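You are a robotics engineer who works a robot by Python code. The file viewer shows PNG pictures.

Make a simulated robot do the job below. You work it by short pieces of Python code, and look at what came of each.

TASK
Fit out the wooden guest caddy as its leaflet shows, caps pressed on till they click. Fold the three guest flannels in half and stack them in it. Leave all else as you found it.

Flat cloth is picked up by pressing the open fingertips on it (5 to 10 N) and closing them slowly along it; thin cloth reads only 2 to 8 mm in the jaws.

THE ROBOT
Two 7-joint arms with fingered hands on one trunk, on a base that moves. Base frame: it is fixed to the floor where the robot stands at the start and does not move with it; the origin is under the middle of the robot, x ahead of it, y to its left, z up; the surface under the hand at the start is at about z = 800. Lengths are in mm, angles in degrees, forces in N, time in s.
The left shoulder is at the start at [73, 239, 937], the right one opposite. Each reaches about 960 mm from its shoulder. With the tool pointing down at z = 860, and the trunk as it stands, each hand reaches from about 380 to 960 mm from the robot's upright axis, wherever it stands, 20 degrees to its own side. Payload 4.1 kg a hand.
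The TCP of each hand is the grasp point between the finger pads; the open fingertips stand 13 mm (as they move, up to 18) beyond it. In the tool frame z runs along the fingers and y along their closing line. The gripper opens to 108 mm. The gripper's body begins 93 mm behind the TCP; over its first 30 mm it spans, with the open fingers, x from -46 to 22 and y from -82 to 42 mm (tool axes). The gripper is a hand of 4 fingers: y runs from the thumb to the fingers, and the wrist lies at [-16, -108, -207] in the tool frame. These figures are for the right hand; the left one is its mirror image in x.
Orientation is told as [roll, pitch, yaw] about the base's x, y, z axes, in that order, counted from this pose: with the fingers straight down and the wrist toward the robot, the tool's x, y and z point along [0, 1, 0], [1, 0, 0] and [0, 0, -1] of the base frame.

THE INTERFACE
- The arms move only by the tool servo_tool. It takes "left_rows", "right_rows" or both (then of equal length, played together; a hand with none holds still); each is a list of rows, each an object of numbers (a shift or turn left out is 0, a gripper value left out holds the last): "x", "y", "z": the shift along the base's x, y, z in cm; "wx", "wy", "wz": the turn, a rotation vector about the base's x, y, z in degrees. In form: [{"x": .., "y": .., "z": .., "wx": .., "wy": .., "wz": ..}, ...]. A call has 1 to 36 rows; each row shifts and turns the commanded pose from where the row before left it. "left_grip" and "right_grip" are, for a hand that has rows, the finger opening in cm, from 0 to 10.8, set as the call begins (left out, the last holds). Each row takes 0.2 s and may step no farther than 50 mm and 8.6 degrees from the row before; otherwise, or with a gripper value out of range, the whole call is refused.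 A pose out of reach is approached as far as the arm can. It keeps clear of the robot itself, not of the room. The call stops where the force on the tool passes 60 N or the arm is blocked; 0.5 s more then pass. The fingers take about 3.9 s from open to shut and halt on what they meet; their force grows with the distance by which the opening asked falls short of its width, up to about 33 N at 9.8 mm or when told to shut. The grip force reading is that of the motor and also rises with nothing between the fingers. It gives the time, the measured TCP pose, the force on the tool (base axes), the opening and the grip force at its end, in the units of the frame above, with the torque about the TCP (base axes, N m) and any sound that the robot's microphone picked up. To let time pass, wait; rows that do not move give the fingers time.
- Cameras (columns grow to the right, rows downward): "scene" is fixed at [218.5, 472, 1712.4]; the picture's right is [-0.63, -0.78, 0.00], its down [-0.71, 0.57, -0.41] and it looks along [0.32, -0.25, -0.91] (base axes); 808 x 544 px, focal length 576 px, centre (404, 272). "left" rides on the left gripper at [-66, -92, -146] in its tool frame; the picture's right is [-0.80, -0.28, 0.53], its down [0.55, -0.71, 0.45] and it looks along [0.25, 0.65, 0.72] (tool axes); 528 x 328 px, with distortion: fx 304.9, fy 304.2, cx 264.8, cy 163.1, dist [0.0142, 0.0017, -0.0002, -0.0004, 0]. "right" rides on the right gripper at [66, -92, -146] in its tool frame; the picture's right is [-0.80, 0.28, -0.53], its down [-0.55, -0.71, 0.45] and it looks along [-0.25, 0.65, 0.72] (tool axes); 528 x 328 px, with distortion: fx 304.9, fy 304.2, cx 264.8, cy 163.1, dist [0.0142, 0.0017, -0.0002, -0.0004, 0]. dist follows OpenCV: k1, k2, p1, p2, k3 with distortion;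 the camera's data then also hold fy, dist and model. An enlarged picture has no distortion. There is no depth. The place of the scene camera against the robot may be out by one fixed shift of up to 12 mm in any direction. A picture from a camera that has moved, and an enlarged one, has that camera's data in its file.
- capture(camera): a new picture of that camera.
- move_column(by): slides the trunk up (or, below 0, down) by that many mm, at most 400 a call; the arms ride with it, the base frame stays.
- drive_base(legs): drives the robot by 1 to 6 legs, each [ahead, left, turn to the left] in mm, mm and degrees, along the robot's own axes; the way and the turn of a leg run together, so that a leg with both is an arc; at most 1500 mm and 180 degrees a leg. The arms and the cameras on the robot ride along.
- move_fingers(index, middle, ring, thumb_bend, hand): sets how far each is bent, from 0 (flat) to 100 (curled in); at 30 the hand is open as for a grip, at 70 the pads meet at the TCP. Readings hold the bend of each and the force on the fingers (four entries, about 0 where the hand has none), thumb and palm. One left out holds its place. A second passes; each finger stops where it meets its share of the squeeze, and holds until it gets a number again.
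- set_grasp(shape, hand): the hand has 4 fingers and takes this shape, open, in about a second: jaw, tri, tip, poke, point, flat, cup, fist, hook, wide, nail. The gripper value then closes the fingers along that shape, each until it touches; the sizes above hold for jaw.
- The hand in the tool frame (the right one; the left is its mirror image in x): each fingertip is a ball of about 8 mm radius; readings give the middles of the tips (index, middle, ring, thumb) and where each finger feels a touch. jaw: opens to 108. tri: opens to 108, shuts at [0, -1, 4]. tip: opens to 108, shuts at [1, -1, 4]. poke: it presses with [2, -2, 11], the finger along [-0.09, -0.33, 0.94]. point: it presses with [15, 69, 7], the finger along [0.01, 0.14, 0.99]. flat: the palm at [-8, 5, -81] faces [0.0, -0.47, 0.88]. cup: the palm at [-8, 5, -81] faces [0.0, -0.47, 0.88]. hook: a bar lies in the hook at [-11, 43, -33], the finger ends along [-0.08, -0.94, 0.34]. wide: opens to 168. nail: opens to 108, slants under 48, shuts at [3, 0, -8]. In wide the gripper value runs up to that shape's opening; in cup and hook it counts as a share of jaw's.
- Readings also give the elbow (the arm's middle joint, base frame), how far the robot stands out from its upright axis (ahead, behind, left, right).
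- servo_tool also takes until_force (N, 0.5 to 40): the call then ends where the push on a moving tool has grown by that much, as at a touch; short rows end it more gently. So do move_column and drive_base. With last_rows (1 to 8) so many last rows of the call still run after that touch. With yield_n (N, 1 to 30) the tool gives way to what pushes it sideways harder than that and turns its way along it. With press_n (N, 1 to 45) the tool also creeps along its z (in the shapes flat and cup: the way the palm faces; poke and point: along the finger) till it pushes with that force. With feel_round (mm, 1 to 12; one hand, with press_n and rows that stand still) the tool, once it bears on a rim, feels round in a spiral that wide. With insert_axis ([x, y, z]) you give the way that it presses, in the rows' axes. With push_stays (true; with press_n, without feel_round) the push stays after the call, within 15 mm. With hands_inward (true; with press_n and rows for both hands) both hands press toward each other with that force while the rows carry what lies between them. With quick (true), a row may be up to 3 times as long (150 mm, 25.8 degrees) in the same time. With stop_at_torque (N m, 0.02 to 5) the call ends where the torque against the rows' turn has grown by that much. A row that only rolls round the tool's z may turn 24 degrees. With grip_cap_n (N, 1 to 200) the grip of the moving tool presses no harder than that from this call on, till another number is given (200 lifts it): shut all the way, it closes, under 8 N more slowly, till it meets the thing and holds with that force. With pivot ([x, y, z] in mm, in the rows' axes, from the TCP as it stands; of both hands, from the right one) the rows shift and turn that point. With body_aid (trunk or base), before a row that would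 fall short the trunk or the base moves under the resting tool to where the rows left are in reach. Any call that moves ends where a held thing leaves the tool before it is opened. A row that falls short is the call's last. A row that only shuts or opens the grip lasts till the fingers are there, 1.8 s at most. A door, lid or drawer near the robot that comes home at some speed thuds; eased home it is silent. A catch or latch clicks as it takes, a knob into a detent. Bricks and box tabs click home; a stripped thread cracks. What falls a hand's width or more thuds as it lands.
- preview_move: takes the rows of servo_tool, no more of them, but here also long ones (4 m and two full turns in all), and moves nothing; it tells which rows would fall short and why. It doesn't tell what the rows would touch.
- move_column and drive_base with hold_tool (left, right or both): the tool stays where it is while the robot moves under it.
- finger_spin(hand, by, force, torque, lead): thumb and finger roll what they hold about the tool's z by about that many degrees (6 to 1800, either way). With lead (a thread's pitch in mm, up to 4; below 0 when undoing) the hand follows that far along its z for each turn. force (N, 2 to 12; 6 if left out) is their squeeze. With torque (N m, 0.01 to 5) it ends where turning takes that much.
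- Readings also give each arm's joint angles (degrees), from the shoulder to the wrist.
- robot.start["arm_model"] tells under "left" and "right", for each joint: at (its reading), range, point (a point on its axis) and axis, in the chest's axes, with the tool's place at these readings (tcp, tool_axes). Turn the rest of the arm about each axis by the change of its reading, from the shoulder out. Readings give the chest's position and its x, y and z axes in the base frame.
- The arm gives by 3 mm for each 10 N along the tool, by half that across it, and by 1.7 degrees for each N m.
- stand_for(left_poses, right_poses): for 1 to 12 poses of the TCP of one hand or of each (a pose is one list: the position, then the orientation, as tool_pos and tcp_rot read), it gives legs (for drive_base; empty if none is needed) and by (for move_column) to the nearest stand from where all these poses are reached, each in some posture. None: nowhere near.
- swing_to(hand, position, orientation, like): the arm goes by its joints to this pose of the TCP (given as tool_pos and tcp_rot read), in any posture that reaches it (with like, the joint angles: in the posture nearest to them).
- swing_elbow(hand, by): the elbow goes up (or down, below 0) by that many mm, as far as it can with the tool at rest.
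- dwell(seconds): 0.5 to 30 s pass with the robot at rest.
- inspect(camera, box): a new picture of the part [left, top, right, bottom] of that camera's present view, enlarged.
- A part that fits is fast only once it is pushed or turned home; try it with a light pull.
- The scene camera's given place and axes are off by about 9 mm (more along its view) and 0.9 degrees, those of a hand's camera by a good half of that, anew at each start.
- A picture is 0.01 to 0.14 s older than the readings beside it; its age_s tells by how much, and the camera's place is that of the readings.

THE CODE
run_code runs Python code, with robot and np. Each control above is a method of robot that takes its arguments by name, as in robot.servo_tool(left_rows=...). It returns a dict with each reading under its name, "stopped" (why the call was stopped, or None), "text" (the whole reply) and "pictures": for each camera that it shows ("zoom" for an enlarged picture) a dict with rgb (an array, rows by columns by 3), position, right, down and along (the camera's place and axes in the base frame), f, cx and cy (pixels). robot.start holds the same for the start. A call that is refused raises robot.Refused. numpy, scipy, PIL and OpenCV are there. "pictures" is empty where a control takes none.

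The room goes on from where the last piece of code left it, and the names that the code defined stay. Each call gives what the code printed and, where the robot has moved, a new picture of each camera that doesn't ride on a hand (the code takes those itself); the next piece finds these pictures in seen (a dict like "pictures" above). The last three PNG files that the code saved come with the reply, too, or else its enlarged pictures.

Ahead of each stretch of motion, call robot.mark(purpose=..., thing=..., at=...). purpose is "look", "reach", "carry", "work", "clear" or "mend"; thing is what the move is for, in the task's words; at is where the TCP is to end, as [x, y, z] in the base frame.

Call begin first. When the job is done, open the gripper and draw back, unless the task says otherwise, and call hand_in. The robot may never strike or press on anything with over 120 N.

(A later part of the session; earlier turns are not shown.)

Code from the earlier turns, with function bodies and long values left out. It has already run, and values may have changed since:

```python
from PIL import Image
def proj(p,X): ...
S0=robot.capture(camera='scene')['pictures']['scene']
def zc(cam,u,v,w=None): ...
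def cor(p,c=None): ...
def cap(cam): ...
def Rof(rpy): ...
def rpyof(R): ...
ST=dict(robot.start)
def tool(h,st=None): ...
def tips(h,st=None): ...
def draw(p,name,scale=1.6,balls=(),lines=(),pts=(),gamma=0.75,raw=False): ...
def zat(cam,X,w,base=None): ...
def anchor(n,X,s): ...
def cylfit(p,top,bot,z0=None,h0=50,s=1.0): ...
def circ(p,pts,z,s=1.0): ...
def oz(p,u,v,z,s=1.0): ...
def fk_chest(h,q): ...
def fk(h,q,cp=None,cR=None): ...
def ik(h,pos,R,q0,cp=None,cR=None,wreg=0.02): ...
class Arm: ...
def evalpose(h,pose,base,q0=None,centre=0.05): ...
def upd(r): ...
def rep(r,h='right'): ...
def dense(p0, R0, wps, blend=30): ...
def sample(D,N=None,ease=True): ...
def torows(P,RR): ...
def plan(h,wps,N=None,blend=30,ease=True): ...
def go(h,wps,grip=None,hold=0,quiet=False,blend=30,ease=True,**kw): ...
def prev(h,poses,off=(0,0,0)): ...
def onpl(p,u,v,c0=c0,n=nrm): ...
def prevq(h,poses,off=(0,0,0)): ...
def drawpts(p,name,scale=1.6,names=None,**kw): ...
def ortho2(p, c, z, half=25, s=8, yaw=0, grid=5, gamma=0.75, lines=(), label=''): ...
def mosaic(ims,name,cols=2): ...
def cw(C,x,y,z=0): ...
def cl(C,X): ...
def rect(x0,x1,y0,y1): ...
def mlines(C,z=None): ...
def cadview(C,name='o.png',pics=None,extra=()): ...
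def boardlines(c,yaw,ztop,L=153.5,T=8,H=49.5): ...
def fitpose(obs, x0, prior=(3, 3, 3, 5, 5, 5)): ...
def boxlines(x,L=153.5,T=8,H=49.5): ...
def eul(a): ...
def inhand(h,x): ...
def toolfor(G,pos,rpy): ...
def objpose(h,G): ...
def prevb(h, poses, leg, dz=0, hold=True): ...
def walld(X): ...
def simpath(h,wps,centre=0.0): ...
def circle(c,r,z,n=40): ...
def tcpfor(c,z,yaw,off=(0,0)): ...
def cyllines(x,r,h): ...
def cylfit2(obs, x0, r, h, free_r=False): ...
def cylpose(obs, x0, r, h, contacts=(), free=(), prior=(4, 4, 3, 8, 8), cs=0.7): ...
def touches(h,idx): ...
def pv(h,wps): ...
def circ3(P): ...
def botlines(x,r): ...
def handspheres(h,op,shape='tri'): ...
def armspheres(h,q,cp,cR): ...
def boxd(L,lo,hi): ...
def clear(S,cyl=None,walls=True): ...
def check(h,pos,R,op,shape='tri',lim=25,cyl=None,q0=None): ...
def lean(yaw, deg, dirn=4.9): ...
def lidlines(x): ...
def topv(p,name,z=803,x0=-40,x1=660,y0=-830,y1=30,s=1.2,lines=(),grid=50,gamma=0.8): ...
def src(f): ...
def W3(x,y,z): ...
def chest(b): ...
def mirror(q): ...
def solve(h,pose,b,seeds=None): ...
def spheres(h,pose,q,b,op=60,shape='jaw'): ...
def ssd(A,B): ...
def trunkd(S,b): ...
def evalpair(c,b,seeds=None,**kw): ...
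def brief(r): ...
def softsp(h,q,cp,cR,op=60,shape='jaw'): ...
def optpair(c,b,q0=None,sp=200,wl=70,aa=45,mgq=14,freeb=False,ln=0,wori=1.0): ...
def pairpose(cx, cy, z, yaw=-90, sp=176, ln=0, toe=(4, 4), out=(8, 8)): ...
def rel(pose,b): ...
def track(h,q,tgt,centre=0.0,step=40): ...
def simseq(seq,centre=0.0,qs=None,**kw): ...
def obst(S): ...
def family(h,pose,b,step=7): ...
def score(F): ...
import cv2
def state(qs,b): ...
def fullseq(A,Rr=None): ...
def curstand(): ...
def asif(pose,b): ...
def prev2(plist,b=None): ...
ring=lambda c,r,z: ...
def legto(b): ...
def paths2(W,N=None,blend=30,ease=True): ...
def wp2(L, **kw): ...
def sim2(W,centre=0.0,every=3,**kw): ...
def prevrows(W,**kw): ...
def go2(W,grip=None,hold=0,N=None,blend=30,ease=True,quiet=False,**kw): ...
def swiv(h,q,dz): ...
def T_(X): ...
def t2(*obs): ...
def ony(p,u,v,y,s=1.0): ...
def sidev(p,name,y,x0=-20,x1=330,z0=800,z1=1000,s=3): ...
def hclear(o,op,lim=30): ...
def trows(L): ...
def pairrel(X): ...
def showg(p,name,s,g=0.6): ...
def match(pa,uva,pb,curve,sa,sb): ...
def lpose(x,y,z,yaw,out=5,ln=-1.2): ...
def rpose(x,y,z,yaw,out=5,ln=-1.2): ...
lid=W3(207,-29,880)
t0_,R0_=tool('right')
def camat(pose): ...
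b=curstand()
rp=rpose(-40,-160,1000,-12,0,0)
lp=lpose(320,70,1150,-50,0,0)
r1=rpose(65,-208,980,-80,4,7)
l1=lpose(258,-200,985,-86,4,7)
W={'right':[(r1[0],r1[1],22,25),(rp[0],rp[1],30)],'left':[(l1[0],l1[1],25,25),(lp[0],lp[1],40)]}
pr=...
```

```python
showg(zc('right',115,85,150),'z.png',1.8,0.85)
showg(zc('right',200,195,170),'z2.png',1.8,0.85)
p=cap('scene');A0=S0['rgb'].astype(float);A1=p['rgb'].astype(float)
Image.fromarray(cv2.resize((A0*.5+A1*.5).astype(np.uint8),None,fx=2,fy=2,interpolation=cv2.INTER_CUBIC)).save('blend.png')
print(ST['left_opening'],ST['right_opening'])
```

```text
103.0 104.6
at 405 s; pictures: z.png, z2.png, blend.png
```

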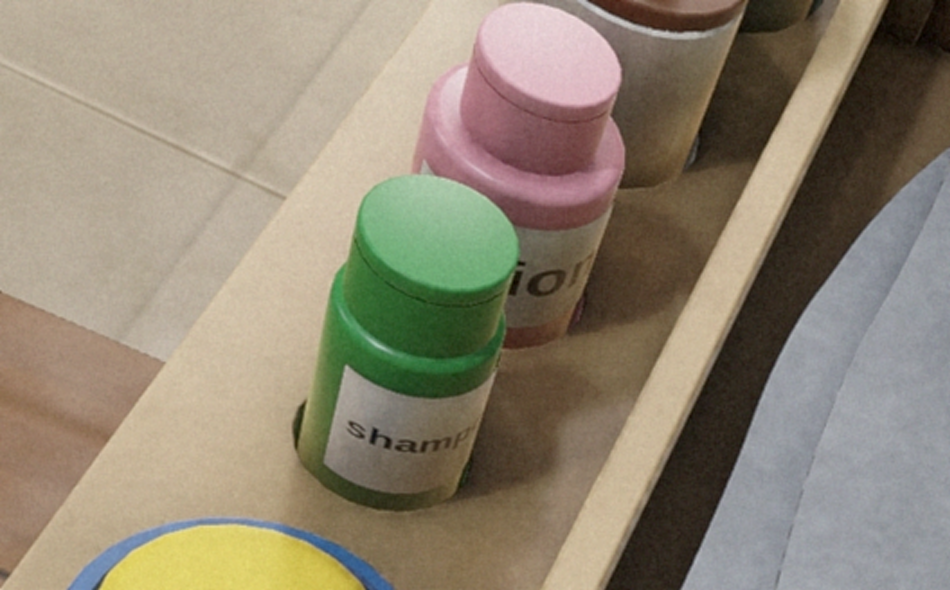

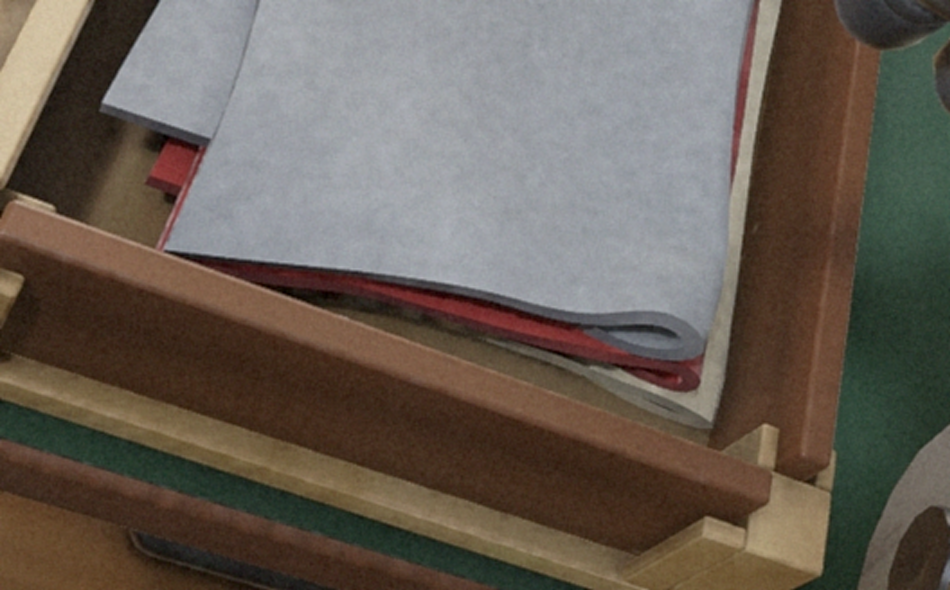

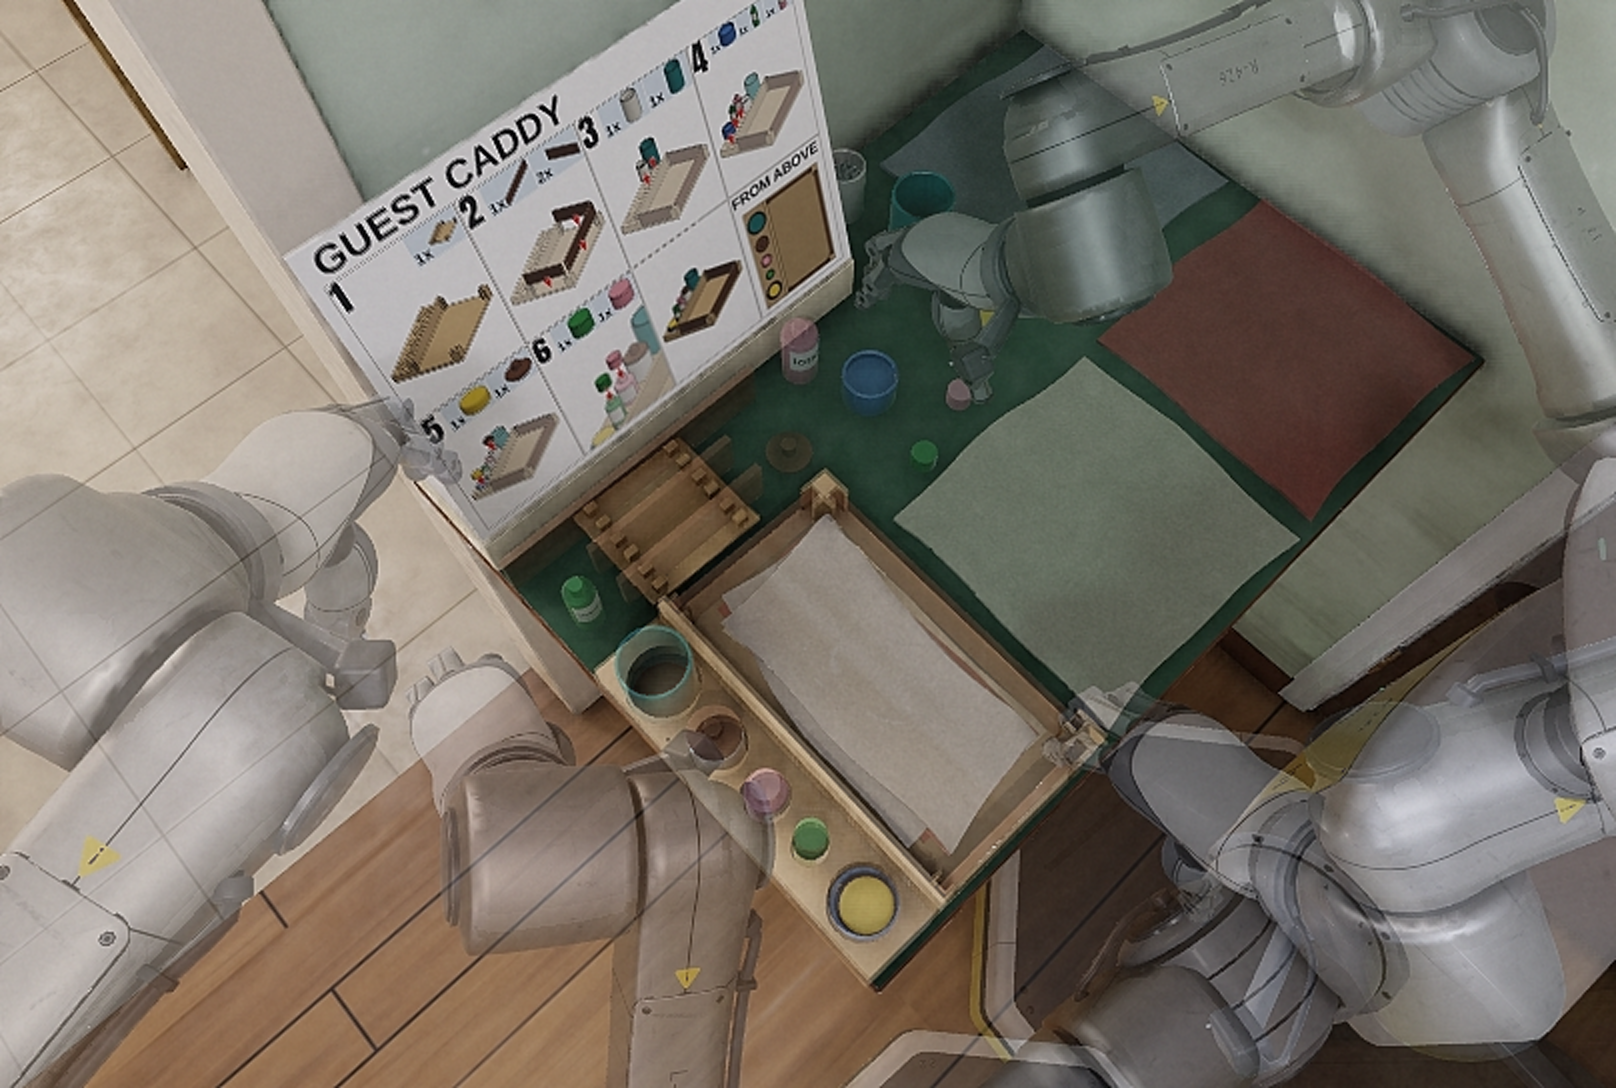

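Request:
hand_in()

```text
Handed in.
```

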